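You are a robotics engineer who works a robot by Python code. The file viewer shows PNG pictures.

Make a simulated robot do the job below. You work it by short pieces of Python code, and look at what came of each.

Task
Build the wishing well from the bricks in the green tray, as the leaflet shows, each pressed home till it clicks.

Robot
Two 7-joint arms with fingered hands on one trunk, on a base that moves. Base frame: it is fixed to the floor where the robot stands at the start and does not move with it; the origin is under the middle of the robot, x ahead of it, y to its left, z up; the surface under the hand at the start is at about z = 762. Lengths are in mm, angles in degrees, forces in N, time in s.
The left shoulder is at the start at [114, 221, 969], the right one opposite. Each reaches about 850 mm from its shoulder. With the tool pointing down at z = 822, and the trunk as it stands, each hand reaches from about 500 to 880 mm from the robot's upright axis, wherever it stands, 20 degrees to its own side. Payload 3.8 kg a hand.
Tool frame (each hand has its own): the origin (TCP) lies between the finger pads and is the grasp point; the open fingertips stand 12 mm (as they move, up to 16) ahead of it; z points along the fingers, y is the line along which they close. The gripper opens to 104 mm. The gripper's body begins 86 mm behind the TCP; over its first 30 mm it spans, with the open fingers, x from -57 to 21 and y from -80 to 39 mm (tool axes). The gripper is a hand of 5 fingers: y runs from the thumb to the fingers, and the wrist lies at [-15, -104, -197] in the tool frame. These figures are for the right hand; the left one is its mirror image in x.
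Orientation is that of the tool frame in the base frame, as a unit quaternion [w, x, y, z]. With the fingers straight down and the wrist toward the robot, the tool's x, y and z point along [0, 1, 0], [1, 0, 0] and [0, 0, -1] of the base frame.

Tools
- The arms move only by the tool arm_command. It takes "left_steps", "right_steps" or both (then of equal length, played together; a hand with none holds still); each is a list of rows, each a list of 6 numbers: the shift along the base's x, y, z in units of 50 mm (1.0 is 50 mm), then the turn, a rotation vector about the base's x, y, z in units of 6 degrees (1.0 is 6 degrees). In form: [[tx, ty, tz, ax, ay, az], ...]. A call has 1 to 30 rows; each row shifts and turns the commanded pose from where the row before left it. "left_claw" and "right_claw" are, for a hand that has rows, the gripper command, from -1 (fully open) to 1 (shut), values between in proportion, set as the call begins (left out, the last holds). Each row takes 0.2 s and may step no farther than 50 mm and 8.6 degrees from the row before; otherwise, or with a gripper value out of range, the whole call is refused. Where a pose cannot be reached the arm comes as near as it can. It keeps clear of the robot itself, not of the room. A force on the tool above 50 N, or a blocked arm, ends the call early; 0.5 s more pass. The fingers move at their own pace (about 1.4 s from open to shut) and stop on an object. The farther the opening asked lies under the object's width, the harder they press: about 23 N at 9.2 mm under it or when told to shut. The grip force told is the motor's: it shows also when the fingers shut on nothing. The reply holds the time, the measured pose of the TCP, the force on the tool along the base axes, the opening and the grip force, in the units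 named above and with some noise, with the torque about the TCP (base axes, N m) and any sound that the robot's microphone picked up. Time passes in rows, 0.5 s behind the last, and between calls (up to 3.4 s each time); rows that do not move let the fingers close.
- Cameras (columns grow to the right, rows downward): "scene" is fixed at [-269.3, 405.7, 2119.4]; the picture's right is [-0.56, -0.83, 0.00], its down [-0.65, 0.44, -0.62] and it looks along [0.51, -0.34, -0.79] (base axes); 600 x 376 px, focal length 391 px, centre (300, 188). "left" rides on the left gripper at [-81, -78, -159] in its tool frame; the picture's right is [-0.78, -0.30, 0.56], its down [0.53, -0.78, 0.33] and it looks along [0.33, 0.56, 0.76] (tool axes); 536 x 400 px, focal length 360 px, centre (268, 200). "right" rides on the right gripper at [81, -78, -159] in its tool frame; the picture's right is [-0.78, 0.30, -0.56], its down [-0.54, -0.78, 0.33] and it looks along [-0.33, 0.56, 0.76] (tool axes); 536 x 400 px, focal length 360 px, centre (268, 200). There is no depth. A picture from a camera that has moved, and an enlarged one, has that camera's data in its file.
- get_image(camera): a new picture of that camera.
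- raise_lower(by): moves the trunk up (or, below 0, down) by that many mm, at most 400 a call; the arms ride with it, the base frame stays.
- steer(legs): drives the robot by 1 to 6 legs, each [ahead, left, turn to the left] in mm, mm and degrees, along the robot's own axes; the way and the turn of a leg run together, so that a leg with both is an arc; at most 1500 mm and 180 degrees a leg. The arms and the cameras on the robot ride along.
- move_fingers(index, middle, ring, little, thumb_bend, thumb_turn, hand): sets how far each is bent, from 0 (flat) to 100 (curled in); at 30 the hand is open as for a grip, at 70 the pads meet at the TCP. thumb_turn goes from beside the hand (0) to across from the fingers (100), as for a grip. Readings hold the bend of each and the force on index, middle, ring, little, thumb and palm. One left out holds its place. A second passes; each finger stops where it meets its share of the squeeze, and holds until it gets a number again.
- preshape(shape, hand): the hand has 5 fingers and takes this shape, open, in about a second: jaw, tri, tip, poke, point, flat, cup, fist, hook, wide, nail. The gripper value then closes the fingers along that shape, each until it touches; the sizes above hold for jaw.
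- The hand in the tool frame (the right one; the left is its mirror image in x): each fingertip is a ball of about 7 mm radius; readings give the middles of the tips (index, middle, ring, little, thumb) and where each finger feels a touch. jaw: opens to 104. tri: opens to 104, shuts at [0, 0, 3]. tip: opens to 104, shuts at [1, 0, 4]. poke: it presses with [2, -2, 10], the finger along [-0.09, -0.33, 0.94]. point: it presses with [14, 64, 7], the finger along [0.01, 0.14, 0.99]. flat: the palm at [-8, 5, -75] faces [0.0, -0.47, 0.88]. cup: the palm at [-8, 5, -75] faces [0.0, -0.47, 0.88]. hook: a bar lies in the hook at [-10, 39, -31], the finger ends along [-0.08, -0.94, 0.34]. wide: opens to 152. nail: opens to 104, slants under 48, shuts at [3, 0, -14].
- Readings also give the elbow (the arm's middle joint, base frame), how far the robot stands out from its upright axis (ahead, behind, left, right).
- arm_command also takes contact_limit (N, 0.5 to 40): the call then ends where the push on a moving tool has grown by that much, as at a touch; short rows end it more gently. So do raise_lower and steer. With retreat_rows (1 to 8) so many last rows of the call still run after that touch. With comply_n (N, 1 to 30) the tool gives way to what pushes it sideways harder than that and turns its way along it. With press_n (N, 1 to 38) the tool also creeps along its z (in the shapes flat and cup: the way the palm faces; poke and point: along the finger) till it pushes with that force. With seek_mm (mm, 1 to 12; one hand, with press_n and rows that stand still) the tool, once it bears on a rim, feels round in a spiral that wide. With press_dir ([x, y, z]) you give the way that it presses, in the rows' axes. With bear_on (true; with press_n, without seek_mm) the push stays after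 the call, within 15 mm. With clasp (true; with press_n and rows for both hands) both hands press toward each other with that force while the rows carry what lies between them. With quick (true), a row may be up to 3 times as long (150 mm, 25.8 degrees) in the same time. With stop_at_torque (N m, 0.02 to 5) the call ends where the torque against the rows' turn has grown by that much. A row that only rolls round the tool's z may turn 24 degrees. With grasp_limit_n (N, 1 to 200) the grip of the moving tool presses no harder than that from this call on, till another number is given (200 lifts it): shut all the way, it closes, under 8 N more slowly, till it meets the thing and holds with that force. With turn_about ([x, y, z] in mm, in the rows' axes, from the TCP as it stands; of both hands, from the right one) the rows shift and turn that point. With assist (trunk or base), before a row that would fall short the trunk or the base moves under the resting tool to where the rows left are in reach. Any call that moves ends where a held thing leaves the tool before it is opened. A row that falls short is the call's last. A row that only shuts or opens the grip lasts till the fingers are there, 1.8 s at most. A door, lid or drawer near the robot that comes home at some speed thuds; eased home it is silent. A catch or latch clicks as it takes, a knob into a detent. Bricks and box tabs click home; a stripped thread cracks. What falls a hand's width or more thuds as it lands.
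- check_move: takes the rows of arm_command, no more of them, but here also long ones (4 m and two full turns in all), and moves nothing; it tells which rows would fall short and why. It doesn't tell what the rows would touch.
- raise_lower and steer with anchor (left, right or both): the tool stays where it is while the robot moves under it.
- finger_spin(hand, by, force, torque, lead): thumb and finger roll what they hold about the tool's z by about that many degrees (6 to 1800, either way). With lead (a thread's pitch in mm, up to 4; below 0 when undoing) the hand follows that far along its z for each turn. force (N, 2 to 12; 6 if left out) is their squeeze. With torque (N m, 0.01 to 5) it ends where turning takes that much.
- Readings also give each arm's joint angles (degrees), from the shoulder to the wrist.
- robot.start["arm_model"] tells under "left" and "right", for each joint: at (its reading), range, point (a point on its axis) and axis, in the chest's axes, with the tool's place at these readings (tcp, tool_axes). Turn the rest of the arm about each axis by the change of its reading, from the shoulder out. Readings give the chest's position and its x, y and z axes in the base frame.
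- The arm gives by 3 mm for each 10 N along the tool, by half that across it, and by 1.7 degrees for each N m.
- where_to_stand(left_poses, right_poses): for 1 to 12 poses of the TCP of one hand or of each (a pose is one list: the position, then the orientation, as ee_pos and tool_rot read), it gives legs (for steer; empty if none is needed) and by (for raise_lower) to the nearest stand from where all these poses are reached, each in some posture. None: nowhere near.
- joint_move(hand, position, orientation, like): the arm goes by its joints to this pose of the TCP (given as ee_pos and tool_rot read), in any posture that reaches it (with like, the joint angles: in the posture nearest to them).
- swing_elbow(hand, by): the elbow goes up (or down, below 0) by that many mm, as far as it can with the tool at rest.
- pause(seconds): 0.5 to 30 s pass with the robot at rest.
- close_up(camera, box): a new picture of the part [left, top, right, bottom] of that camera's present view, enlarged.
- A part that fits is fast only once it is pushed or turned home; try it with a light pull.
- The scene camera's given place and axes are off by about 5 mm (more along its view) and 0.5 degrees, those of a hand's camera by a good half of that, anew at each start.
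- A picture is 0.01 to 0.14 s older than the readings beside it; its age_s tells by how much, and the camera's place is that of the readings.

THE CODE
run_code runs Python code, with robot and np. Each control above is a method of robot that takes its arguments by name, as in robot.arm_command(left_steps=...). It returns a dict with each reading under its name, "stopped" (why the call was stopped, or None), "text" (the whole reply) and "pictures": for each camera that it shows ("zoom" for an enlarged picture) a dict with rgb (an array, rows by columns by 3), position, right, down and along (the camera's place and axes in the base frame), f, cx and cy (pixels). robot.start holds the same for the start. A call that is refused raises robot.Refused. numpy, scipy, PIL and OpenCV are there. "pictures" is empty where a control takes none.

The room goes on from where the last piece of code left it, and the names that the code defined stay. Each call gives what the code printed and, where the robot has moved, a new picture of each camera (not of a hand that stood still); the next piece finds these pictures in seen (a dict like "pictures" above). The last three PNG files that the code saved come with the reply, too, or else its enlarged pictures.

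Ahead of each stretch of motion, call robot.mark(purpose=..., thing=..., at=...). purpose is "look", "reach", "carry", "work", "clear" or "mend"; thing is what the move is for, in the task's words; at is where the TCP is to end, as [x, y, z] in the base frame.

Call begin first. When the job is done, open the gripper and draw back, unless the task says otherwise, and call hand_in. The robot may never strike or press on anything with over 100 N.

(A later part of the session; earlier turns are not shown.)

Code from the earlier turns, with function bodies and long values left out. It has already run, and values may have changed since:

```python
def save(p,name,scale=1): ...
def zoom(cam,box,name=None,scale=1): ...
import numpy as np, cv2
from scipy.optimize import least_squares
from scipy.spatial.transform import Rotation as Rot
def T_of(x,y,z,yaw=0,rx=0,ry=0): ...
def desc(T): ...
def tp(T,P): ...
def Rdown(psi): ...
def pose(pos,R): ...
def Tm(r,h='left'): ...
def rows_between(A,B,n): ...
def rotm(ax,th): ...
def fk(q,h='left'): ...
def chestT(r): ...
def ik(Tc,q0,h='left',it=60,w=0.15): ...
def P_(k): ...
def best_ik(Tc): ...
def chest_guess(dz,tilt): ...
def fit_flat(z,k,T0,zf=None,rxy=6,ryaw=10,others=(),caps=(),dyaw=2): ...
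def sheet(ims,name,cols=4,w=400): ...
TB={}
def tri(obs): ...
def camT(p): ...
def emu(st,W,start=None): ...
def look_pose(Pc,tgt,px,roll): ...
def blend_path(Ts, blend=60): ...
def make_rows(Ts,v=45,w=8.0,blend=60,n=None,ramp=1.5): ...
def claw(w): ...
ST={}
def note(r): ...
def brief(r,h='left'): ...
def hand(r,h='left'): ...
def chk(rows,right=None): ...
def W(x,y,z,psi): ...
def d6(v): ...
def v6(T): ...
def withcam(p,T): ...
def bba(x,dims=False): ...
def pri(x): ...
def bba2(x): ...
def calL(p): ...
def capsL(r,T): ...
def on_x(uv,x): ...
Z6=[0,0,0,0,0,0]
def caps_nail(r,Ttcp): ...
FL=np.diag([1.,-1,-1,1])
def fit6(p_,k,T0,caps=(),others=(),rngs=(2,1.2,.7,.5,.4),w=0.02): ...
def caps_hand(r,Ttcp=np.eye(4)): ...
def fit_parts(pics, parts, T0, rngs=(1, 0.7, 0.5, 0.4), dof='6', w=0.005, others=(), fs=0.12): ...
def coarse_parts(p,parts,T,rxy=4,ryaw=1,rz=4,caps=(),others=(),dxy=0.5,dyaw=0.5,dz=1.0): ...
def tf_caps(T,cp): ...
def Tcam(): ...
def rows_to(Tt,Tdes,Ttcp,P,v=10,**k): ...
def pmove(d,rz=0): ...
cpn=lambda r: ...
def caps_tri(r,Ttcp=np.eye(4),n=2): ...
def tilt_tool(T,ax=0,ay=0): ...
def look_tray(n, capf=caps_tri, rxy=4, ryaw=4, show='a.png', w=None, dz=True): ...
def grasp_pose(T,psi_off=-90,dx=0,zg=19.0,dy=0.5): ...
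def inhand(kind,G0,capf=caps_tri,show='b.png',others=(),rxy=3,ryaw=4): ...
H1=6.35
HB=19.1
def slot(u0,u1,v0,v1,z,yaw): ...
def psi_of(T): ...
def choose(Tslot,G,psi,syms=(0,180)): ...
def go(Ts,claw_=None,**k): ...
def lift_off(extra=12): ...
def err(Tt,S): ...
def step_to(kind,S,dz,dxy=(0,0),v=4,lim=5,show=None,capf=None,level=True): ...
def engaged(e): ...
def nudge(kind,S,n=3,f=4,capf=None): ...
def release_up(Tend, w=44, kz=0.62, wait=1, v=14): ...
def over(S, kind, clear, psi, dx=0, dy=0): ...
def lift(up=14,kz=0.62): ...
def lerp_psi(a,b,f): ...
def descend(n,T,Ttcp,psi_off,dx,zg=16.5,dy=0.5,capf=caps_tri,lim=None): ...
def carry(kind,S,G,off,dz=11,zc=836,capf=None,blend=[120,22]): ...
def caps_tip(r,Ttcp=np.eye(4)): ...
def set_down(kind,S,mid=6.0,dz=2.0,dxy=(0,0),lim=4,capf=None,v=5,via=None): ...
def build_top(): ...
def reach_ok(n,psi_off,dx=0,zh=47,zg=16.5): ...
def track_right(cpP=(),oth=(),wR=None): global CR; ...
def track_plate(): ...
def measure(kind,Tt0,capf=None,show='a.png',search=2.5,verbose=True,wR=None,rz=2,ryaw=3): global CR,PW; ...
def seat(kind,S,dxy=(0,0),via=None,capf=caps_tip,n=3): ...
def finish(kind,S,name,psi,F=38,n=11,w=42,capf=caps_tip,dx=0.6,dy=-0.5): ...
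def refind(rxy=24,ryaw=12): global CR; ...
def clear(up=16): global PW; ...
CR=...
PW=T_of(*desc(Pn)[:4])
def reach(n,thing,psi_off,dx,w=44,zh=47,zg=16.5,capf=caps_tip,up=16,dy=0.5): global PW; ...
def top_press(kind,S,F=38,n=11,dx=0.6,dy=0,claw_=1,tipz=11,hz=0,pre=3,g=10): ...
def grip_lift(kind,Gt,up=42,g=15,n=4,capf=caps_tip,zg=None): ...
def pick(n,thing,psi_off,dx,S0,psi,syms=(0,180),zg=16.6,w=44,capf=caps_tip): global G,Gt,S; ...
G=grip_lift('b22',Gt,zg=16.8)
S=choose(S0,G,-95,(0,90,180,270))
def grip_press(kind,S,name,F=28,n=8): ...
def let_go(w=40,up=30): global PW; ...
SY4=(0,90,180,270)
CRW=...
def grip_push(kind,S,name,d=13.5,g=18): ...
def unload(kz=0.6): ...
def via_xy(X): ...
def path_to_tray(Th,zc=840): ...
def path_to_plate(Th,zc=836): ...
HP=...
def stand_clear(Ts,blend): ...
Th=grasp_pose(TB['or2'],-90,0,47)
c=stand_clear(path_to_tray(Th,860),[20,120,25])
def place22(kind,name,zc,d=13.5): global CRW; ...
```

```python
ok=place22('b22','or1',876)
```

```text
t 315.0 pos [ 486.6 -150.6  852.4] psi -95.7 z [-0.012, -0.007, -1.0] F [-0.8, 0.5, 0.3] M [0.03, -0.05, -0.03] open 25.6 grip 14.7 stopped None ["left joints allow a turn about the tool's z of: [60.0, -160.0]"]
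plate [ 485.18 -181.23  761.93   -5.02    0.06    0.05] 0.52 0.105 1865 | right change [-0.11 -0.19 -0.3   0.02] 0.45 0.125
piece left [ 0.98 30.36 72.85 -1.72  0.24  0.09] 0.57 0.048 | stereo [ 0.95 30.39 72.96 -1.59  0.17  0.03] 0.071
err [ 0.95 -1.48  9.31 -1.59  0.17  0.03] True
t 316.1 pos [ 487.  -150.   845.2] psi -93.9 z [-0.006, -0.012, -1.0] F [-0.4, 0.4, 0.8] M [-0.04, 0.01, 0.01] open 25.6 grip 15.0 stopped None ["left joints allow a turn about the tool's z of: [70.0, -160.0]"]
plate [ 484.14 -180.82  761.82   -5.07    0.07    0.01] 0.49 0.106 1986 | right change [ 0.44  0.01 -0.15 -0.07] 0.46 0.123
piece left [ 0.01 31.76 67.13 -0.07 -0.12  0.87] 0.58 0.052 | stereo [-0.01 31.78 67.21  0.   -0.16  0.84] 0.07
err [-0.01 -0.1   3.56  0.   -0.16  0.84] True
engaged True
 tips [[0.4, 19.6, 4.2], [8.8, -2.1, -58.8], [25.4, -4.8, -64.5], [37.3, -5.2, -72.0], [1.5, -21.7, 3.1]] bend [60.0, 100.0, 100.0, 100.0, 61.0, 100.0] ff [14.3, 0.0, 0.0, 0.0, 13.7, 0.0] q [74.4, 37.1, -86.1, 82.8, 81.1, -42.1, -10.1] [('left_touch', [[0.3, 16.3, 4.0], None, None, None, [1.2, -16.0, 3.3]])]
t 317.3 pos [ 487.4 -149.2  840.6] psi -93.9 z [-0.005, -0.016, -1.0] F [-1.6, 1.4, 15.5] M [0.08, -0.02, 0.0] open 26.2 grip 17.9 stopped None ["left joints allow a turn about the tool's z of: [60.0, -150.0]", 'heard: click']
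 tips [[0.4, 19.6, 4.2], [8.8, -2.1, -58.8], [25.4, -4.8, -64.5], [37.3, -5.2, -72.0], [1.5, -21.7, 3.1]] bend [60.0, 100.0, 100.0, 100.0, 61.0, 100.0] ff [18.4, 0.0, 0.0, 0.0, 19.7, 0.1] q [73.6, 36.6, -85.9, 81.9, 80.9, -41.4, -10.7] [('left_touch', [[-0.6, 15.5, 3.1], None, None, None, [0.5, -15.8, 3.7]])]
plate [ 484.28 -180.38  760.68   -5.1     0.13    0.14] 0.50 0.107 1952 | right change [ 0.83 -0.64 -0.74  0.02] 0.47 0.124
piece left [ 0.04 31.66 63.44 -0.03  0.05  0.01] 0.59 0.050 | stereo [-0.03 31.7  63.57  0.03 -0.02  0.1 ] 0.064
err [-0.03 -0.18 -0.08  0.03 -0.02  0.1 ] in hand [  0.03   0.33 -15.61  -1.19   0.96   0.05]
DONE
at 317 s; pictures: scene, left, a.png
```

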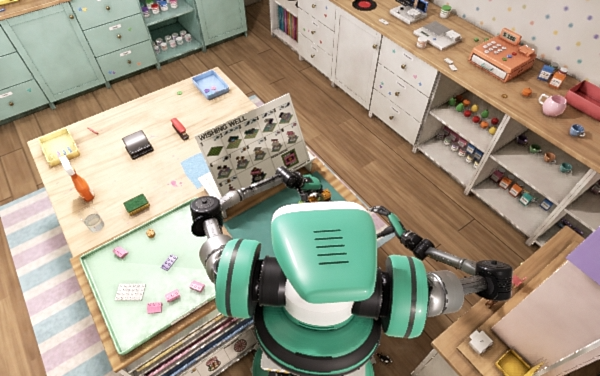

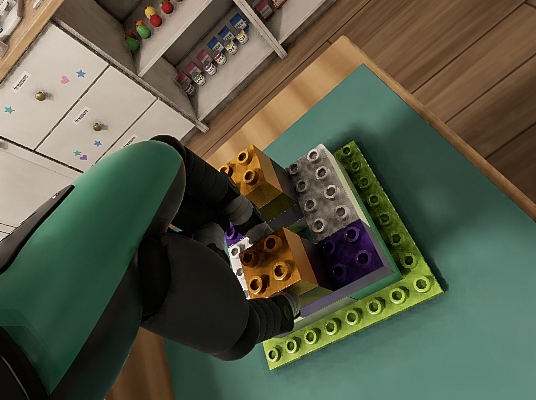

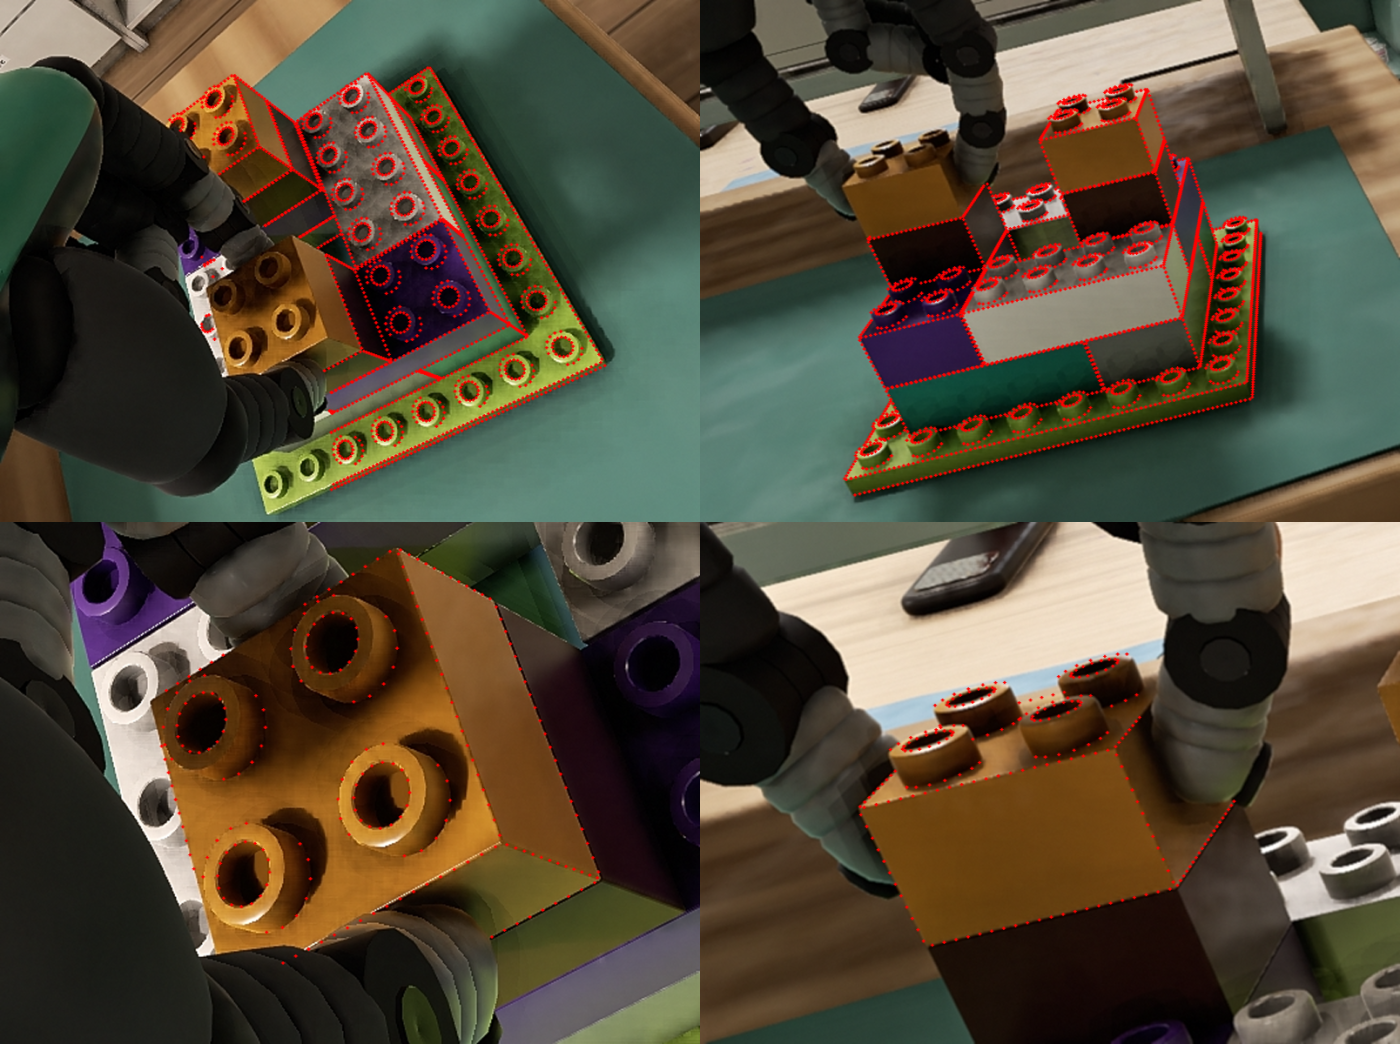

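```python
if let_go(w=40):
    print(ST['r']['left_elbow'])
    o=reach('p46','white 4x6 plate',-90,0,w=78,zh=40,zg=11); hand(ST['r']); print(ST['r']['left_elbow'])
    if o: T,Ttcp,s=o
```

```text
t 318.0 pos [ 487.1 -149.1  841.8] psi -93.9 z [-0.008, -0.01, -1.0] F [0.2, -2.2, 3.1] M [0.01, -0.03, 0.0] open 26.0 grip 18.3 stopped None ["left joints allow a turn about the tool's z of: [70.0, -160.0]"]
t 319.2 pos [ 487.4 -150.6  869.8] psi -93.9 z [-0.002, -0.002, -1.0] F [-0.2, 0.1, -1.0] M [-0.01, 0.01, 0.03] open 39.2 grip 0.0 stopped None ["left joints allow a turn about the tool's z of: [70.0, -160.0]"]
 tips [[-0.5, 26.8, 4.2], [8.5, -4.0, -49.8], [24.6, -7.0, -59.0], [36.1, -8.3, -67.1], [0.3, -28.1, 2.9]] bend [54.0, 95.0, 97.0, 100.0, 56.0, 100.0] ff [0.0, 0.0, 0.0, 0.0, 0.1, 0.0] q [76.2, 37.5, -84.7, 84.5, 80.8, -45.5, -8.5] []
plate now [ 485.73 -181.07  761.67   -5.08   -0.01    0.03] 0.449
[465.4, 274.1, 1119.5]
t 323.4 pos [554.2 606.9 804.9] psi -34.1 z [-0.003, 0.005, -1.0] F [-0.4, -0.5, -0.2] M [-0.01, 0.01, 0.03] open 78.8 grip 0.0 stopped None ["left joints allow a turn about the tool's z of: [110.0, -60.0]"]
plate now [ 485.51 -181.44  761.82   -5.11   -0.     -0.08] 0.481
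p46 [553.67 606.3  765.54  56.29] moved [ 0.48 -0.74 -0.36 -0.03] score 0.546 0.063 793 in tool [-0.82 -0.38 39.36]
 tips [[0.1, 46.1, 3.7], [9.4, -4.0, -48.2], [25.5, -6.1, -54.6], [36.0, -7.8, -61.1], [1.4, -47.0, 3.3]] bend [39.0, 93.0, 95.0, 96.0, 40.0, 100.0] ff [0.0, 0.0, 0.0, 0.0, 0.0, 0.0] q [100.9, 133.6, -123.2, 82.6, 129.9, -39.4, -70.3] []
[199.8, 603.5, 1162.7]
at 323 s; pictures: scene, left, a.png
```

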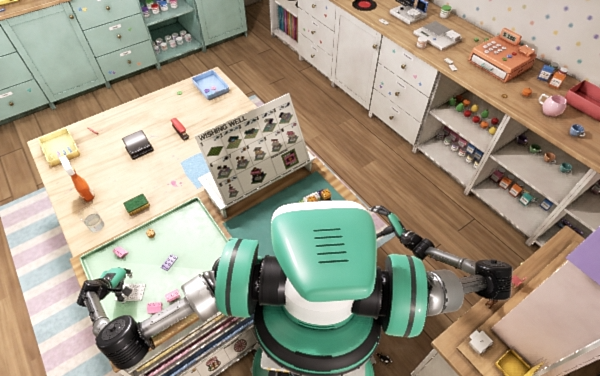

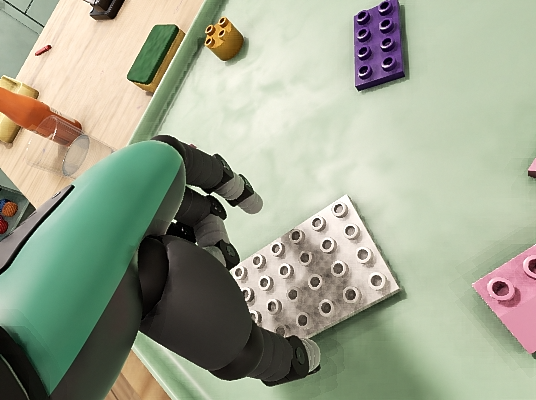

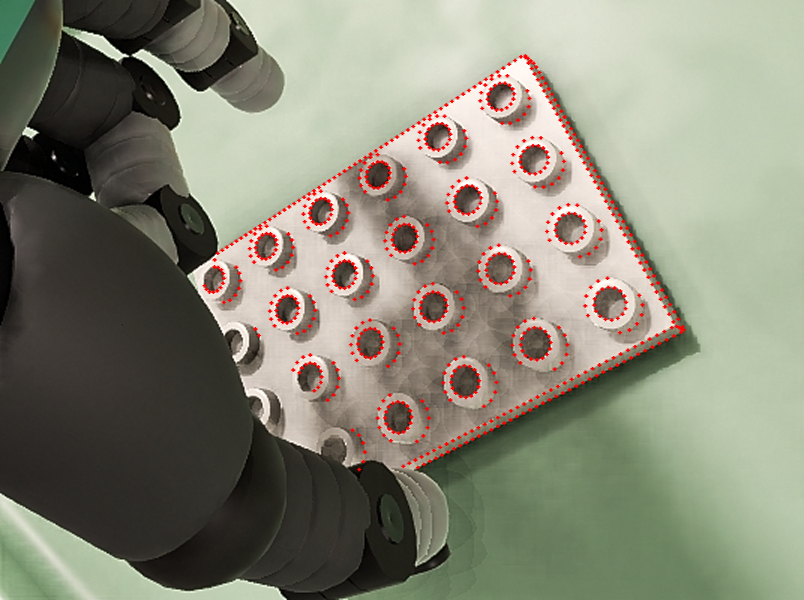

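```python
TB['p46']=T; Tg=grasp_pose(T,-90,0.5,14.0,0.5)
r=go([Ttcp,Tg],v=12,ramp=1)
r=note(robot.arm_command(left_steps=[Z6]*4,press_n=6,press_dir=[0,0,-1])); brief(r); hand(r)
T,Ttcp,s=look_tray('p46',caps_tip,rxy=3,ryaw=3); Gt=np.linalg.inv(Ttcp)@T; print(desc(FL@Gt))
save(zoom('left',[200,150,400,400]),'b.png',2)
```

```text
t 324.6 pos [554.2 607.  780.3] psi -33.7 z [0.007, -0.001, -1.0] F [-0.7, 0.3, 0.3] M [0.01, 0.03, -0.03] open 78.8 grip 0.1 stopped None ["left joints allow a turn about the tool's z of: [90.0, -50.0]"]
t 325.7 pos [554.2 607.2 777.1] psi -33.7 z [0.007, -0.001, -1.0] F [0.2, 0.0, 2.46] M [0.02, 0.06, -0.01] open 78.3 grip 0.0 stopped None ["left joints allow a turn about the tool's z of: [80.0, -50.0]"]
 tips [[0.1, 46.1, 3.7], [9.4, -4.0, -48.2], [25.5, -6.1, -54.6], [36.0, -7.8, -61.1], [1.4, -47.0, 3.3]] bend [40.0, 93.0, 95.0, 96.0, 40.0, 99.0] ff [3.1, 0.1, 0.0, 0.0, 4.0, 0.0] q [106.4, 132.9, -128.7, 79.2, 130.1, -37.9, -72.9] [('left_touch', [[-3.2, 50.0, 11.2], None, None, None, [-3.3, -52.8, 10.9]])]
p46 [553.85 607.37 764.32  56.37] moved [ 0.17  1.07 -1.22  0.08] score 0.513 0.075 659 in tool [ 0.33 -1.19 11.57]
[  0.33   1.19 -11.57  -0.09   0.16   0.04]
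at 326 s; pictures: scene, left, a.png, b.png
```

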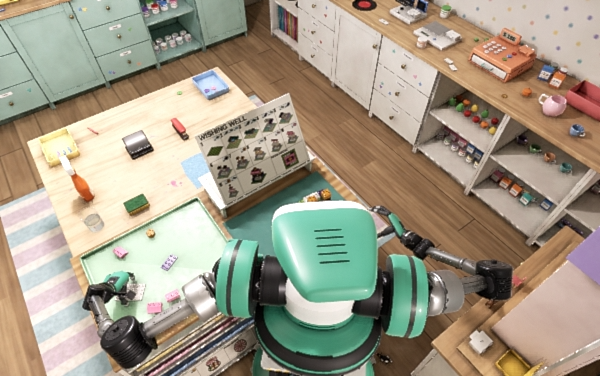

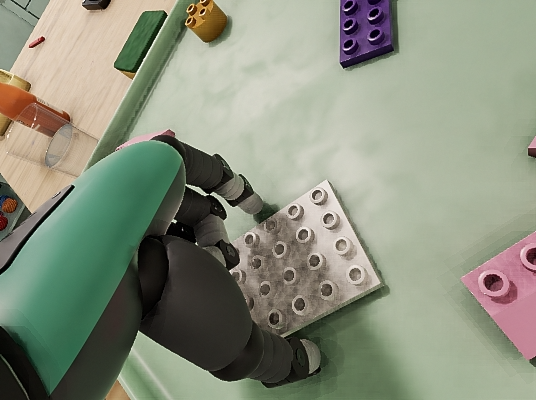

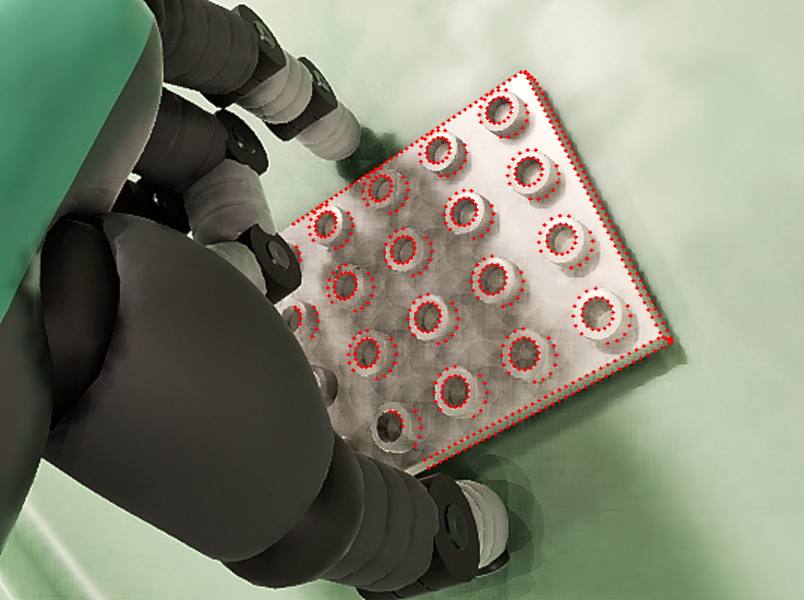

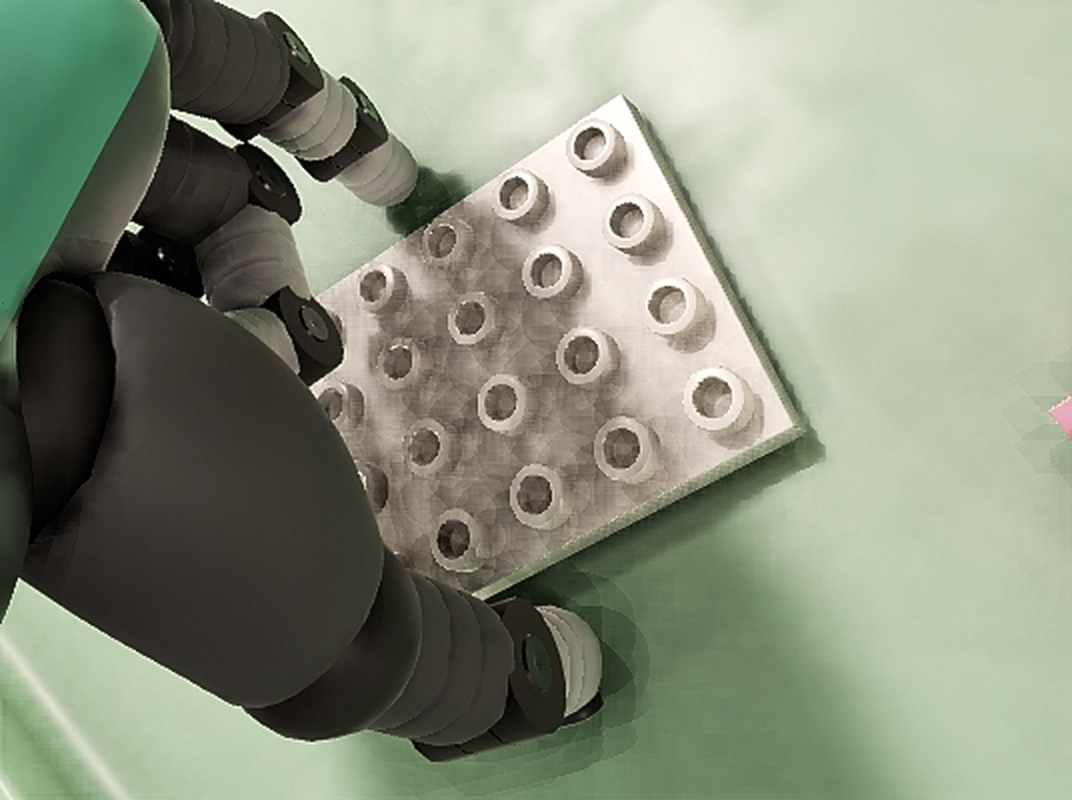

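```python
r=note(robot.arm_command(left_steps=[Z6]*6,left_claw=1,grasp_limit_n=9,press_n=3,press_dir=[0,0,-1])); brief(r); hand(r)
G=inhand('p46',Gt,capf=caps_tip,rxy=4)
```

```text
t 327.4 pos [553.  606.3 776.9] psi -33.7 z [0.007, -0.001, -1.0] F [0.21, 0.33, 4.37] M [0.01, -0.01, 0.02] open 57.3 grip 5.1 stopped None ["left joints allow a turn about the tool's z of: [90.0, -50.0]"]
 tips [[0.2, 35.6, 4.3], [9.0, -4.5, -51.6], [24.8, -6.8, -58.6], [36.3, -7.9, -66.0], [0.0, -37.0, 3.3]] bend [48.0, 96.0, 98.0, 99.0, 48.0, 100.0] ff [5.3, 0.0, 0.1, 0.0, 4.9, 0.0] q [106.1, 133.2, -128.3, 79.5, 130.0, -38.0, -72.9] [('left_touch', [[0.5, 30.5, 6.2], None, None, None, [0.2, -31.3, 5.9]])]
in hand [  0.09   0.62 -13.32  -0.     0.31   0.15] score 0.53 0.061 648 [0.05 0.07 0.12 0.11 0.11 0.05]
at 327 s; pictures: scene, left, b.png
```

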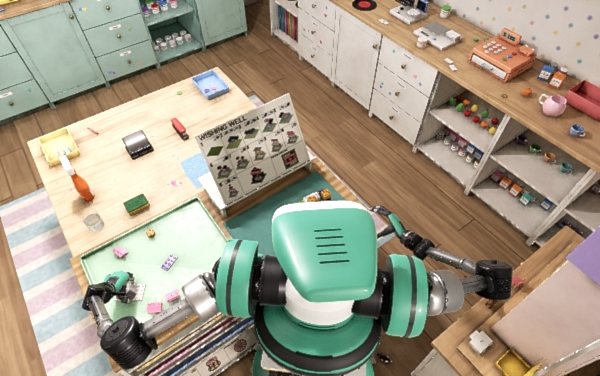

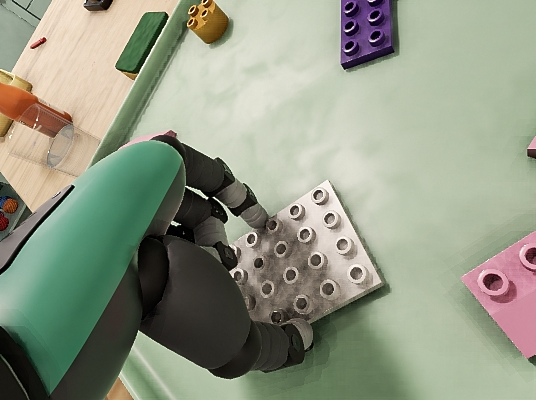

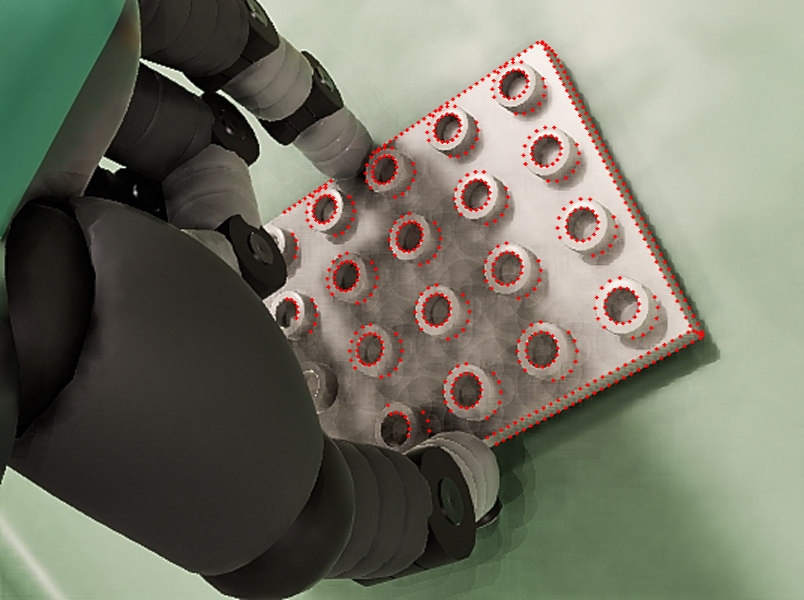

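```python
Tc=Tcam(); Tp_=T_of(*desc(Tc@G)[:4]); print(desc(Tp_))
T0=Tm(ST['r'])
for off in(-180,0):
    Tg=grasp_pose(Tp_,off,0.5,13,0.3); Tu=Tg.copy(); Tu[2,3]+=20; T1=T0.copy(); T1[2,3]+=20
    Th=PW@T_of(0,0,10)@slot(1,6,2,5,H1+4*HB,90); Th=W(Th[0,3],Th[1,3],Th[2,3]+11,-95)
    rows=make_rows([T0,T1,Tu,Tg],blend=1); print(psi_of(Tg),len(rows),chk(rows).split('\n')[0])
```

```text
[553.89 607.75 764.61  56.4    0.     0.  ]
-123.60150306697834 14 every row is in reach
56.398496933021654 14 every row is in reach
at 327 s; pictures: scene
```

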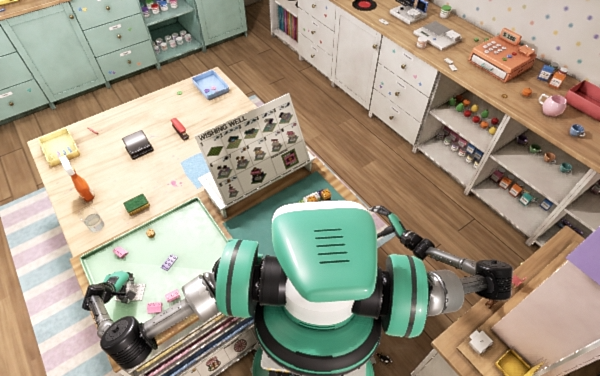

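```python
for off in(-188,-200):
    Tg=grasp_pose(Tp_,off,0.5,9,0.3); Tu=Tg.copy(); Tu[2,3]+=20; T1=T0.copy(); T1[2,3]+=20
    rows=make_rows([T0,T1,Tu,Tg],blend=1); print(psi_of(Tg),len(rows),chk(rows))
print({k:(v['range'] if isinstance(v,dict) and 'range' in v else None) for k,v in robot.start['arm_model']['left'].items()} if isinstance(robot.start['arm_model']['left'],dict) else [j['range'] for j in robot.start['arm_model']['left']])
print(str(robot.start['arm_model']['left'])[:1500])
```

```text
-131.60150306697835 15 left hand would fall short: row 15 (row 15: joint 1, 3 at its end (1 is at the shoulder); short by 15.0 mm and 0.0 degrees; another posture of the arm reaches the last pose; with assist the robot looks for a place from which the rows are in reach)
left fingertips at the last pose, as now bent (base frame): [[530.0, 583.0, 769.0], [562.0, 606.0, 825.0], [576.0, 597.0, 832.0], [585.0, 591.0, 839.0], [578.0, 637.0, 770.0]]
-143.60150306697835 16 left hand would fall short: row 15, 16 (row 15: joint 1, 3 at its end (1 is at the shoulder); short by 6.0 mm and 7.0 degrees; another posture of the arm reaches the last pose; with assist the robot looks for a place from which the rows are in reach)
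left fingertips at the last pose, as now bent (base frame): [[525.0, 588.0, 769.0], [562.0, 604.0, 825.0], [574.0, 593.0, 832.0], [581.0, 585.0, 839.0], [583.0, 631.0, 770.0]]
{'at': None, 'range': None, 'point': None, 'axis': None, 'slides': None, 'tcp': None, 'tool_axes': None}
{'at': [37.33, 85.71, 38.13, 112.17, 92.65, -107.02, 20.42], 'range': [[-66.0, 170.0], [-23.0, 147.0], [-147.0, 147.0], [2.0, 144.0], [-164.0, 164.0], [-115.0, 115.0], [-172.0, 172.0]], 'point': [[39.6, 152.0, 0.2], [39.6, 221.0, 0.2], [43.6, 308.4, -5.0], [60.3, 513.6, 11.4], [87.0, 506.4, 116.9], [135.2, 432.0, 321.6], [182.2, 432.0, 292.9]], 'axis': [[0.0, -1.0, -0.0001], [0.795, 0.0, 0.6066], [-0.0453, -0.9972, 0.0593], [0.9667, -0.0587, -0.2491], [-0.2161, 0.3337, -0.9176], [-0.1816, -0.9371, -0.298], [-0.854, 0.0, 0.5203]], 'slides': [False, False, False, False, False, False, False], 'tcp': [305.1, 417.0, 176.8], 'tool_axes': [[0.0001, 1.0, 0.0], [0.9294, -0.0001, 0.3689], [0.3689, 0.0, -0.9294]]}
at 327 s; pictures: scene
```

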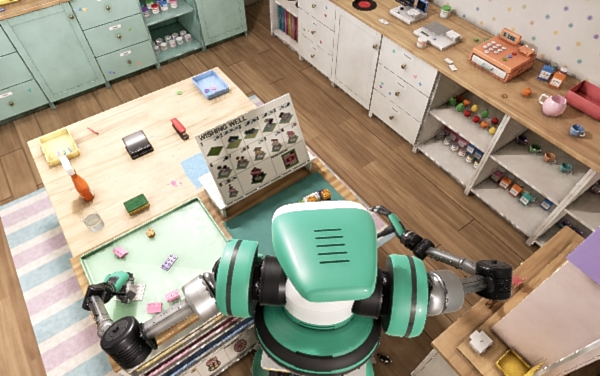

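```python
T1=T0.copy(); T1[2,3]+=22
Tg=grasp_pose(Tp_,10,0.5,9,0.3); Tu=Tg.copy(); Tu[2,3]+=22
t=chk(make_rows([T0,T1,Tu,Tg],blend=1)); print(t.split('\n')[0])
Tu=grasp_pose(Tp_,0,0.5,30,0.3)
if 'short' not in t:
    robot.mark(purpose='mend',thing='white 4x6 plate',at=[float(x) for x in grasp_pose(Tp_,0,0.5,11,0.3)[:3,3]])
    rows=[[0,0,2/50,0,0,0]]+make_rows([T0,T1,Tu],v=14,blend=4,ramp=1)
    r=note(robot.arm_command(left_steps=rows,left_claw=-1)); brief(r); hand(r); print(r['left_elbow'])
    TB['p46']=Tp_; T,Ttcp,s=look_tray('p46',caps_tip)
```

```text
every row is in reach
t 331.2 pos [554.7 607.9 795.3] psi 56.9 z [0.001, -0.002, -1.0] F [0.4, 0.2, 0.2] M [0.01, 0.0, -0.02] open 97.6 grip 0.1 stopped None ["left joints allow a turn about the tool's z of: [160.0, -120.0]"]
 tips [[0.4, 57.6, 2.2], [9.0, -4.2, -47.1], [25.0, -6.6, -53.8], [36.0, -8.4, -61.5], [0.1, -59.1, 1.8]] bend [31.0, 93.0, 95.0, 96.0, 30.0, 97.0] ff [0.0, 0.0, 0.1, 0.0, 0.1, 0.1] q [-59.6, 139.2, -51.9, 106.5, 163.9, 22.2, 65.6] []
[472.5, 342.5, 1266.7]
p46 [553.6  607.69 765.02  56.32] moved [-0.3  -0.06  0.41 -0.08] score 0.571 0.064 832 in tool [ 1.41 -1.73 30.58]
at 331 s; pictures: scene, left, a.png
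```

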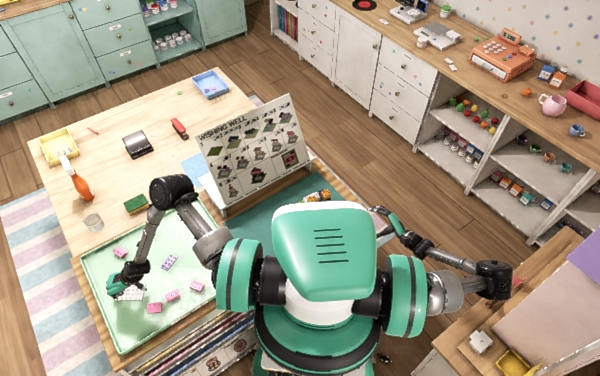

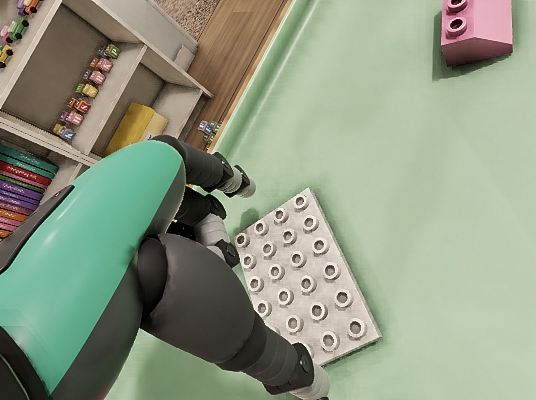

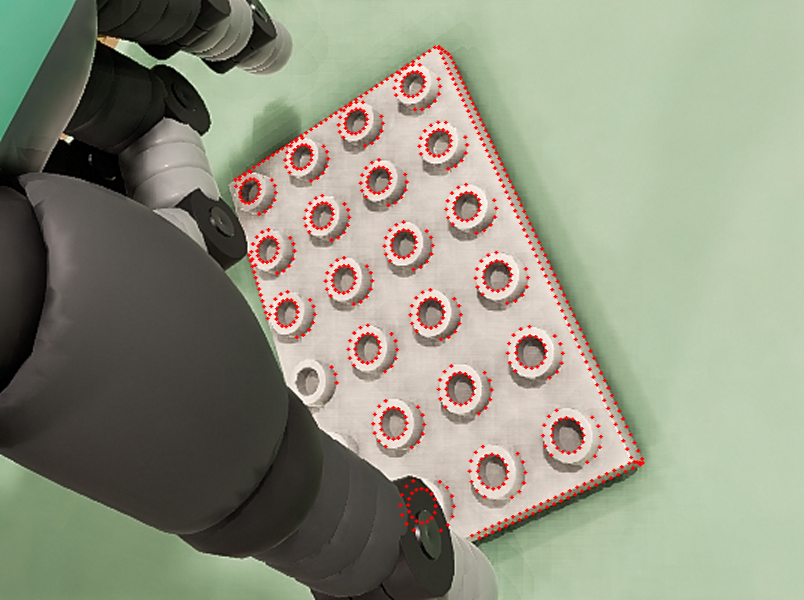

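```python
T0=Tm(ST['r']); S0=slot(1,6,2,5,H1+4*HB,90)
c=tp(PW@S0,[0,0,21]); Th=W(c[0],c[1],c[2],-95)
Pp=path_to_plate(Th,zc=884); rows=make_rows(Pp,blend=[120,16],ramp=2); print(len(rows),chk(rows), stand_clear(Pp,[120,16]))
```

```text
22 left hand would fall short: row 4, 5, 7, 9, 11, 13, 15, 18, 21 (row 4: joint 2, 5 at its end (1 is at the shoulder); short by 44.0 mm and 7.0 degrees; another posture of the arm reaches the last pose; with assist the robot looks for a place from which the rows are in reach)
left fingertips at the last pose, as now bent (base frame): [[480.0, -239.0, 864.0], [494.0, -178.0, 913.0], [510.0, -176.0, 921.0], [521.0, -176.0, 928.0], [490.0, -122.0, 864.0]] 58.219267225138765
at 334 s; pictures: scene
```

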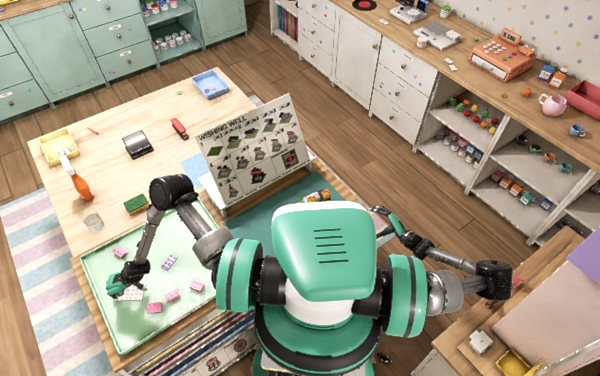

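```python
AM=robot.start['arm_model']['left']; q_at=np.array(AM['at']); QR=np.array(AM['range']); PT=np.array(AM['point']); AX=np.array(AM['axis'])
T_at=pose(AM['tcp'],np.array(AM['tool_axes']).T)
def chestT(r=None):
    r=r or ST['r']; return pose(r['chest position'],np.array(r['chest axes']).T)
def fk(q,C=None,pts=False):
    M=np.eye(4); Ps=[]
    for i in range(7):
        Ps.append(tp(M,PT[i])); R=Rot.from_rotvec(AX[i]/np.linalg.norm(AX[i])*np.radians(q[i]-q_at[i])).as_matrix(); M=M@pose(PT[i]-R@PT[i],R)
    C=chestT() if C is None else C
    return (C@M@T_at,tp(C,np.array(Ps))) if pts else C@M@T_at
r=ST['r']; print([k for k in r if 'chest' in k])
q0=np.array(r['left_joint angles']); F_,Ps=fk(q0,pts=True); print(F_[:3,3],psi_of(F_),Ps[3],r['left_elbow'])
def pres(q,T): 
    F=fk(q); return np.r_[F[:3,3]-T[:3,3],np.degrees(Rot.from_matrix(F[:3,:3]@T[:3,:3].T).as_rotvec())*3]
def jac(q,T): return np.array([(pres(q+np.eye(7)[i]*1e-3,T)-pres(q,T))/1e-3 for i in range(7)]).T
def manifold(q,T,sg,n=400,st=3):
    out=[]; v0=None
    for i in range(n):
        J=jac(q,T); v=np.linalg.svd(J)[2][-1]
        v=v*sg*np.sign(v[np.abs(v).argmax()]) if v0 is None else v*np.sign(v@v0); v0=v; q=q+st*v
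        for k in range(2): q=q-np.linalg.pinv(jac(q,T))@pres(q,T)
        out.append(q.copy())
        if ((q<QR[:,0]-1)|(q>QR[:,1]+1)).any(): break
    return out
for sg in(1,-1):
    o=manifold(q0,F_,sg); print('dir',sg,len(o))
    for q in o[::8]+[o[-1]]: print(q.round(0),fk(q,pts=True)[1][3].round(0))
```

```text
['chest position', 'chest axes']
[556.15 608.64 796.65] 56.731960280933755 [ 471.84  344.4  1265.5 ] [472.5, 342.5, 1266.7]
dir 1 7
[-61. 140. -52. 107. 163.  22.  68.] [ 473.  340. 1263.]
[-67. 144. -52. 107. 155.  25.  82.] [ 478.  316. 1244.]
dir -1 1
[-59. 139. -52. 106. 165.  22.  63.] [ 471.  348. 1268.]
[-59. 139. -52. 106. 165.  22.  63.] [ 471.  348. 1268.]
at 334 s; pictures: none, as the robot has not moved
```

```python
def ik(T,q,w=0.02):
    o=least_squares(lambda x:np.r_[pres(x,T),w*(x-q)],np.clip(q,QR[:,0]+1,QR[:,1]-1),bounds=(QR[:,0],QR[:,1])); return o.x,np.abs(pres(o.x,T)).max()
Ts_=T0.copy(); Ts_[2,3]=880; Te=T0.copy(); Te[2,3]=860
t=chk(make_rows([T0,Ts_],v=40)); print(t)
qs,e_=ik(Ts_,q0); print(qs.round(0),e_)
for seed in ([-30,50,30,105,10,-90,60],[-10,60,20,100,20,-70,60],[-40,70,0,105,40,-60,60]):
    qe,e_=ik(Te,np.array(seed,float)); print(qe.round(0),e_,fk(qe,pts=True)[1][3].round(0))
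    X=np.array([fk(qs+f*(qe-qs))[:3,3] for f in np.linspace(0,1,11)]); print(X.round(0).tolist())
```

```text
every row is in reach
left fingertips at the last pose, as now bent (base frame): [[586.0, 657.0, 878.0], [545.0, 611.0, 928.0], [530.0, 617.0, 936.0], [520.0, 622.0, 943.0], [522.0, 559.0, 879.0]]
[-40. 146. -65. 115. 154.  16.  66.] 0.007405795541374699
[-39.  25.  63. 113.  19. -84.  60.] 0.004016148187274355 [ 160.  533. 1004.]
[[555.0, 608.0, 880.0], [477.0, 510.0, 777.0], [417.0, 406.0, 729.0], [385.0, 316.0, 719.0], [389.0, 248.0, 728.0], [425.0, 207.0, 747.0], [487.0, 202.0, 771.0], [558.0, 242.0, 798.0], [612.0, 333.0, 825.0], [618.0, 464.0, 846.0], [555.0, 608.0, 860.0]]
[-38.  25.  63. 113.  19. -84.  59.] 0.005523753892020977 [ 160.  531. 1001.]
[[555.0, 608.0, 880.0], [478.0, 509.0, 777.0], [417.0, 405.0, 729.0], [386.0, 315.0, 719.0], [390.0, 246.0, 729.0], [427.0, 206.0, 748.0], [490.0, 201.0, 772.0], [561.0, 241.0, 800.0], [614.0, 333.0, 827.0], [619.0, 465.0, 848.0], [555.0, 608.0, 860.0]]
[-56.  34.  62. 113.  29. -78.  74.] 0.004831601978139588 [ 159.  578. 1074.]
[[555.0, 608.0, 880.0], [476.0, 518.0, 777.0], [409.0, 424.0, 726.0], [368.0, 342.0, 710.0], [359.0, 278.0, 712.0], [382.0, 240.0, 722.0], [431.0, 232.0, 736.0], [495.0, 264.0, 754.0], [554.0, 342.0, 779.0], [582.0, 462.0, 813.0], [555.0, 608.0, 860.0]]
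at 336 s; pictures: scene
```

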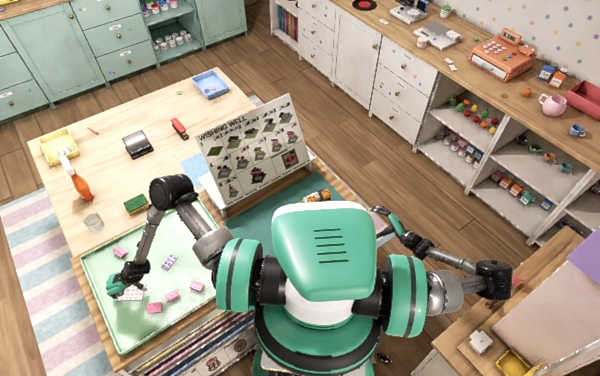

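```python
def test(Ts,blend,**k):
    rows=make_rows(Ts,blend=blend,ramp=2,**k); t=chk(rows[:30]); print(len(rows),t.split('\n')[0][:200]); return rows
x0,y0=T0[0,3],T0[1,3]
for (dxx,dyy,z1,p1) in ((0,0,820,-34),(0,-40,830,-34),(0,-100,840,-34),(0,0,820,0),(20,-60,820,-10),(40,0,810,-20)):
    print((dxx,dyy,z1,p1),end=' ')
    test([T0,W(x0+dxx,y0+dyy,z1,p1),W(520,185,879,-75),W(Th[0,3],Th[1,3],884,-95),Th],[30,120,16])
```

```text
(0, 0, 820, -34) 32 left hand would fall short: row 30 (row 30: joint 1, 2 at its end (1 is at the shoulder); short by 31.0 mm and 2.0 degrees; another posture of the arm reaches the last pose; with assist the robot look
(0, -40, 830, -34) 31 left hand would fall short: row 29, 30 (row 29: joint 1, 2, 7 at its end (1 is at the shoulder); short by 30.0 mm and 2.0 degrees; another posture of the arm reaches the last pose; with assist the rob
(0, -100, 840, -34) 29 left hand would fall short: row 27, 28, 29 (row 27: joint 1, 2, 7 at its end (1 is at the shoulder); short by 28.0 mm and 2.0 degrees; another posture of the arm reaches the last pose; with assist the
(0, 0, 820, 0) 28 left hand would fall short: row 26, 27, 28 (row 26: joint 1, 2 at its end (1 is at the shoulder); short by 31.0 mm and 2.0 degrees; another posture of the arm reaches the last pose; with assist the ro
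(20, -60, 820, -10) 28 left hand would fall short: row 26, 27, 28 (row 26: joint 1, 2 at its end (1 is at the shoulder); short by 31.0 mm and 2.0 degrees; another posture of the arm reaches the last pose; with assist the ro
(40, 0, 810, -20) 30 left hand would fall short: row 28, 29, 30 (row 28: joint 1, 2 at its end (1 is at the shoulder); short by 29.0 mm and 2.0 degrees; another posture of the arm reaches the last pose; with assist the ro
at 338 s; pictures: scene
```

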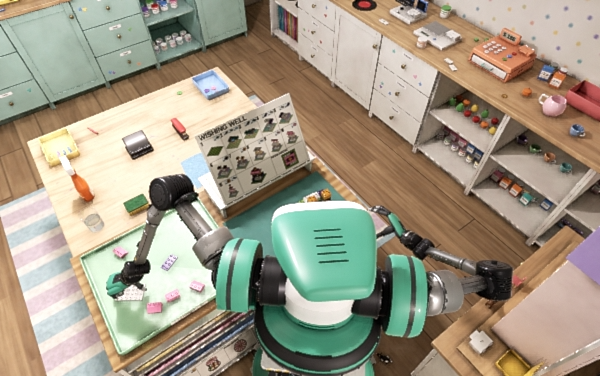

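```python
q=q0.copy()
for psi in range(50,-50,-10):
    T_=W(x0,y0,800,psi); q,e_=ik(T_,q)
    print('psi',psi,q.round(0),round(e_,2))
    if psi in (40,20,0,-20,-40):
        for sg in(1,-1):
            o=manifold(q,T_,sg,n=260,st=4); E_=np.array([fk(a,pts=True)[1][3] for a in o]); print('    dir',sg,len(o),o[-1].round(0),E_[-1].round(0),'max z',E_[:,2].max().round(0),'min z',E_[:,2].min().round(0))
```

```text
psi 50 [-58. 138. -53. 108. 159.  27.  63.] 0.0
psi 40 [-58. 136. -55. 107. 151.  34.  60.] 0.0
    dir 1 4 [-67. 141. -54. 107. 148.  38.  72.] [ 478.  332. 1242.] max z 1261.0 min z 1242.0
    dir -1 13 [-29. 125. -64. 107. 166.  26.  24.] [ 424.  447. 1307.] max z 1307.0 min z 1272.0
psi 30 [-58. 134. -57. 106. 143.  41.  58.] 0.0
psi 20 [-59. 132. -58. 104. 136.  47.  55.] 0.0
    dir 1 37 [  38.  120. -104.  104.  166.   17.  -28.] [ 308.  562. 1293.] max z 1308.0 min z 1262.0
    dir -1 3 [-68. 135. -57. 104. 138.  51.  61.] [ 476.  359. 1235.] max z 1249.0 min z 1235.0
psi 10 [-61. 130. -59. 102. 129.  53.  52.] 0.0
psi 0 [-63. 128. -60.  98. 123.  58.  49.] 0.0
    dir 1 95 [  67.  126. -119.   98.  -68.    0.  174.] [ 245.  594. 1253.] max z 1299.0 min z 1247.0
    dir -1 2 [-68. 130. -58.  98. 126.  62.  52.] [ 471.  388. 1227.] max z 1234.0 min z 1227.0
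psi -10 [-64. 126. -60.  94. 117.  64.  46.] 0.0
psi -20 [-66. 123. -59.  90. 111.  68.  43.] 0.0
    dir 1 86 [ 124.  148. -118.   90.  -90.   48.  139.] [ 151.  576. 1072.] max z 1285.0 min z 1072.0
    dir -1 1 [-69. 124. -59.  90. 112.  69.  43.] [ 463.  414. 1219.] max z 1219.0 min z 1219.0
psi -30 [-66. 121. -59.  85. 103.  71.  39.] 0.0
psi -40 [-66. 118. -58.  79.  96.  73.  36.] 0.0
    dir 1 83 [ 141.  148. -111.   79.  -95.   72.  114.] [ 186.  548. 1020.] max z 1265.0 min z 1020.0
    dir -1 1 [-69. 119. -58.  79.  98.  75.  36.] [ 453.  439. 1212.] max z 1212.0 min z 1212.0
at 338 s; pictures: none, as the robot has not moved
```

```python
Ts_=T0.copy(); Ts_[2,3]=865; qs,e_=ik(Ts_,q0); print('start',qs.round(0),e_)
Te=T0.copy(); Te[2,3]=865
qt,e_=ik(Te,qs+np.array([0,0,0,0,-180,-2*qs[5],-180])); print('twin',qt.round(0),e_)
def pathinfo(qa,qb):
    Fs=[fk(qa+f*(qb-qa)) for f in np.linspace(0,1,21)]; X=np.array([F[:3,3] for F in Fs]); H=np.vstack([tp(F,np.vstack([HP,[[0,66,10],[0,-66,10]]])) for F in Fs])
    return 'dev %.0f minz %.0f hand minz %.0f'%(np.linalg.norm(X-X[0],axis=1).max(),X[:,2].min(),H[:,2].min())
print(pathinfo(qs,qt))
for sg in(1,-1):
    o=manifold(qt,Te,sg,n=200,st=4); print('dir',sg,len(o))
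    for q in o[::7]+[o[-1]]: print(q.round(0),fk(q,pts=True)[1][3].round(0),pathinfo(qs,q))
```

```text
start [-44. 145. -63. 114. 156.  18.  66.] 0.005946462157531255
twin [ -44.  145.  -63.  114.  -24.  -18. -114.] 3.1254763489977783e-06
dev 103 minz 855 hand minz 816
dir 1 6
[ -45.  145.  -63.  114.  -26.  -18. -111.] [ 450.  337. 1327.] dev 106 minz 855 hand minz 817
[-52. 148. -63. 114. -36. -21. -95.] [ 459.  312. 1309.] dev 120 minz 855 hand minz 820
dir -1 20
[ -43.  144.  -63.  114.  -22.  -17. -117.] [ 446.  345. 1333.] dev 101 minz 855 hand minz 816
[ -35.  141.  -64.  114.   -6.  -16. -138.] [ 432.  372. 1347.] dev 89 minz 855 hand minz 814
[ -27.  138.  -65.  114.   10.  -16. -160.] [ 418.  398. 1357.] dev 82 minz 855 hand minz 814
[ -21.  136.  -67.  114.   21.  -17. -175.] [ 406.  417. 1362.] dev 78 minz 856 hand minz 814
at 338 s; pictures: none, as the robot has not moved
```

```python
qn,e_=ik(Te,np.array([-39.,25,63,113,19,-84,60]))
for sg in(1,-1):
    o=manifold(qn,Te,sg,n=260,st=4); print('dir',sg,len(o))
    for q in o[::7]+[o[-1]]: print(q.round(0),fk(q,pts=True)[1][3].round(0),pathinfo(qs,q))
```

```text
dir 1 94
[-36.  25.  64. 114.  18. -85.  57.] [162. 526. 996.] dev 438 minz 714 hand minz 656
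[-19.  17.  67. 114.   6. -89.  42.] [185. 463. 943.] dev 452 minz 723 hand minz 668
[ -1.  11.  73. 114.  -6. -89.  25.] [225. 392. 914.] dev 477 minz 733 hand minz 682
[ 16.   7.  80. 114. -18. -85.  10.] [275. 322. 914.] dev 521 minz 744 hand minz 696
[ 34.   5.  88. 114. -29. -79.  -6.] [332. 263. 943.] dev 580 minz 756 hand minz 712
[ 53.   6.  97. 114. -37. -70. -20.] [387. 221. 998.] dev 651 minz 769 hand minz 728
[ 71.   9. 105. 114. -44. -59. -34.] [ 433.  204. 1073.] dev 725 minz 783 hand minz 748
[ 89.  15. 111. 114. -49. -46. -49.] [ 463.  214. 1156.] dev 796 minz 793 hand minz 760
[107.  22. 115. 114. -48. -34. -65.] [ 473.  248. 1233.] dev 854 minz 804 hand minz 774
[121.  29. 117. 114. -42. -25. -84.] [ 466.  291. 1290.] dev 895 minz 815 hand minz 787
[ 133.   34.  117.  114.  -30.  -19. -106.] [ 453.  329. 1322.] dev 918 minz 823 hand minz 797
[ 141.   37.  117.  114.  -15.  -16. -127.] [ 439.  359. 1340.] dev 932 minz 825 hand minz 803
[ 149.   40.  115.  114.    2.  -16. -149.] [ 426.  384. 1352.] dev 942 minz 828 hand minz 806
[ 157.   43.  114.  114.   17.  -17. -170.] [ 410.  411. 1361.] dev 949 minz 830 hand minz 808
[ 159.   44.  113.  114.   22.  -17. -176.] [ 405.  419. 1362.] dev 951 minz 830 hand minz 809
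dir -1 11
[-41.  27.  63. 114.  21. -84.  62.] [ 159.  542. 1015.] dev 436 minz 712 hand minz 653
[-60.  35.  63. 114.  31. -77.  77.] [ 161.  585. 1089.] dev 431 minz 702 hand minz 643
[-68.  38.  64. 114.  35. -73.  83.] [ 168.  596. 1123.] dev 431 minz 698 hand minz 638
at 338 s; pictures: none, as the robot has not moved
```

```python
qf,e_=ik(Te,np.array([112.,142,-116,114,35,-73,83])); print(qf.round(0),e_)
for sg in(1,-1):
    o=manifold(qf,Te,sg,n=260,st=4); print('dir',sg,len(o))
    for q in o[::5]+[o[-1]]: print(q.round(0),fk(q,pts=True)[1][3].round(0),pathinfo(qs,q))
```

```text
[ 112.  142. -116.  114.   35.  -73.   82.] 7.489597325766476e-05
dir 1 6
[ 114.  143. -117.  114.   34.  -74.   81.] [ 165.  593. 1111.] dev 87 minz 865 hand minz 853
[ 128.  148. -117.  114.   27.  -80.   70.] [ 158.  569. 1056.] dev 105 minz 865 hand minz 855
[ 128.  148. -117.  114.   27.  -80.   70.] [ 158.  569. 1056.] dev 105 minz 865 hand minz 855
dir -1 46
[ 109.  141. -116.  114.   36.  -72.   84.] [ 171.  599. 1134.] dev 81 minz 865 hand minz 852
[  94.  136. -112.  114.   41.  -65.   93.] [ 190.  606. 1187.] dev 70 minz 864 hand minz 849
[  79.  132. -108.  114.   45.  -58.  102.] [ 214.  602. 1235.] dev 63 minz 863 hand minz 847
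[  64.  129. -102.  114.   47.  -51.  110.] [ 241.  590. 1275.] dev 59 minz 863 hand minz 845
[ 48. 128. -95. 114.  49. -45. 118.] [ 269.  571. 1308.] dev 56 minz 862 hand minz 842
[ 33. 128. -88. 114.  49. -38. 126.] [ 298.  547. 1333.] dev 54 minz 861 hand minz 839
[ 18. 128. -81. 114.  48. -32. 136.] [ 327.  519. 1351.] dev 54 minz 859 hand minz 835
[  4. 130. -75. 114.  44. -26. 147.] [ 354.  488. 1362.] dev 55 minz 856 hand minz 830
[ -7. 133. -71. 114.  37. -22. 160.] [ 377.  458. 1366.] dev 55 minz 852 hand minz 827
[-16. 135. -68. 114.  28. -19. 175.] [ 396.  433. 1364.] dev 57 minz 850 hand minz 826
[-16. 135. -68. 114.  28. -19. 175.] [ 396.  433. 1364.] dev 57 minz 850 hand minz 826
at 338 s; pictures: none, as the robot has not moved
```

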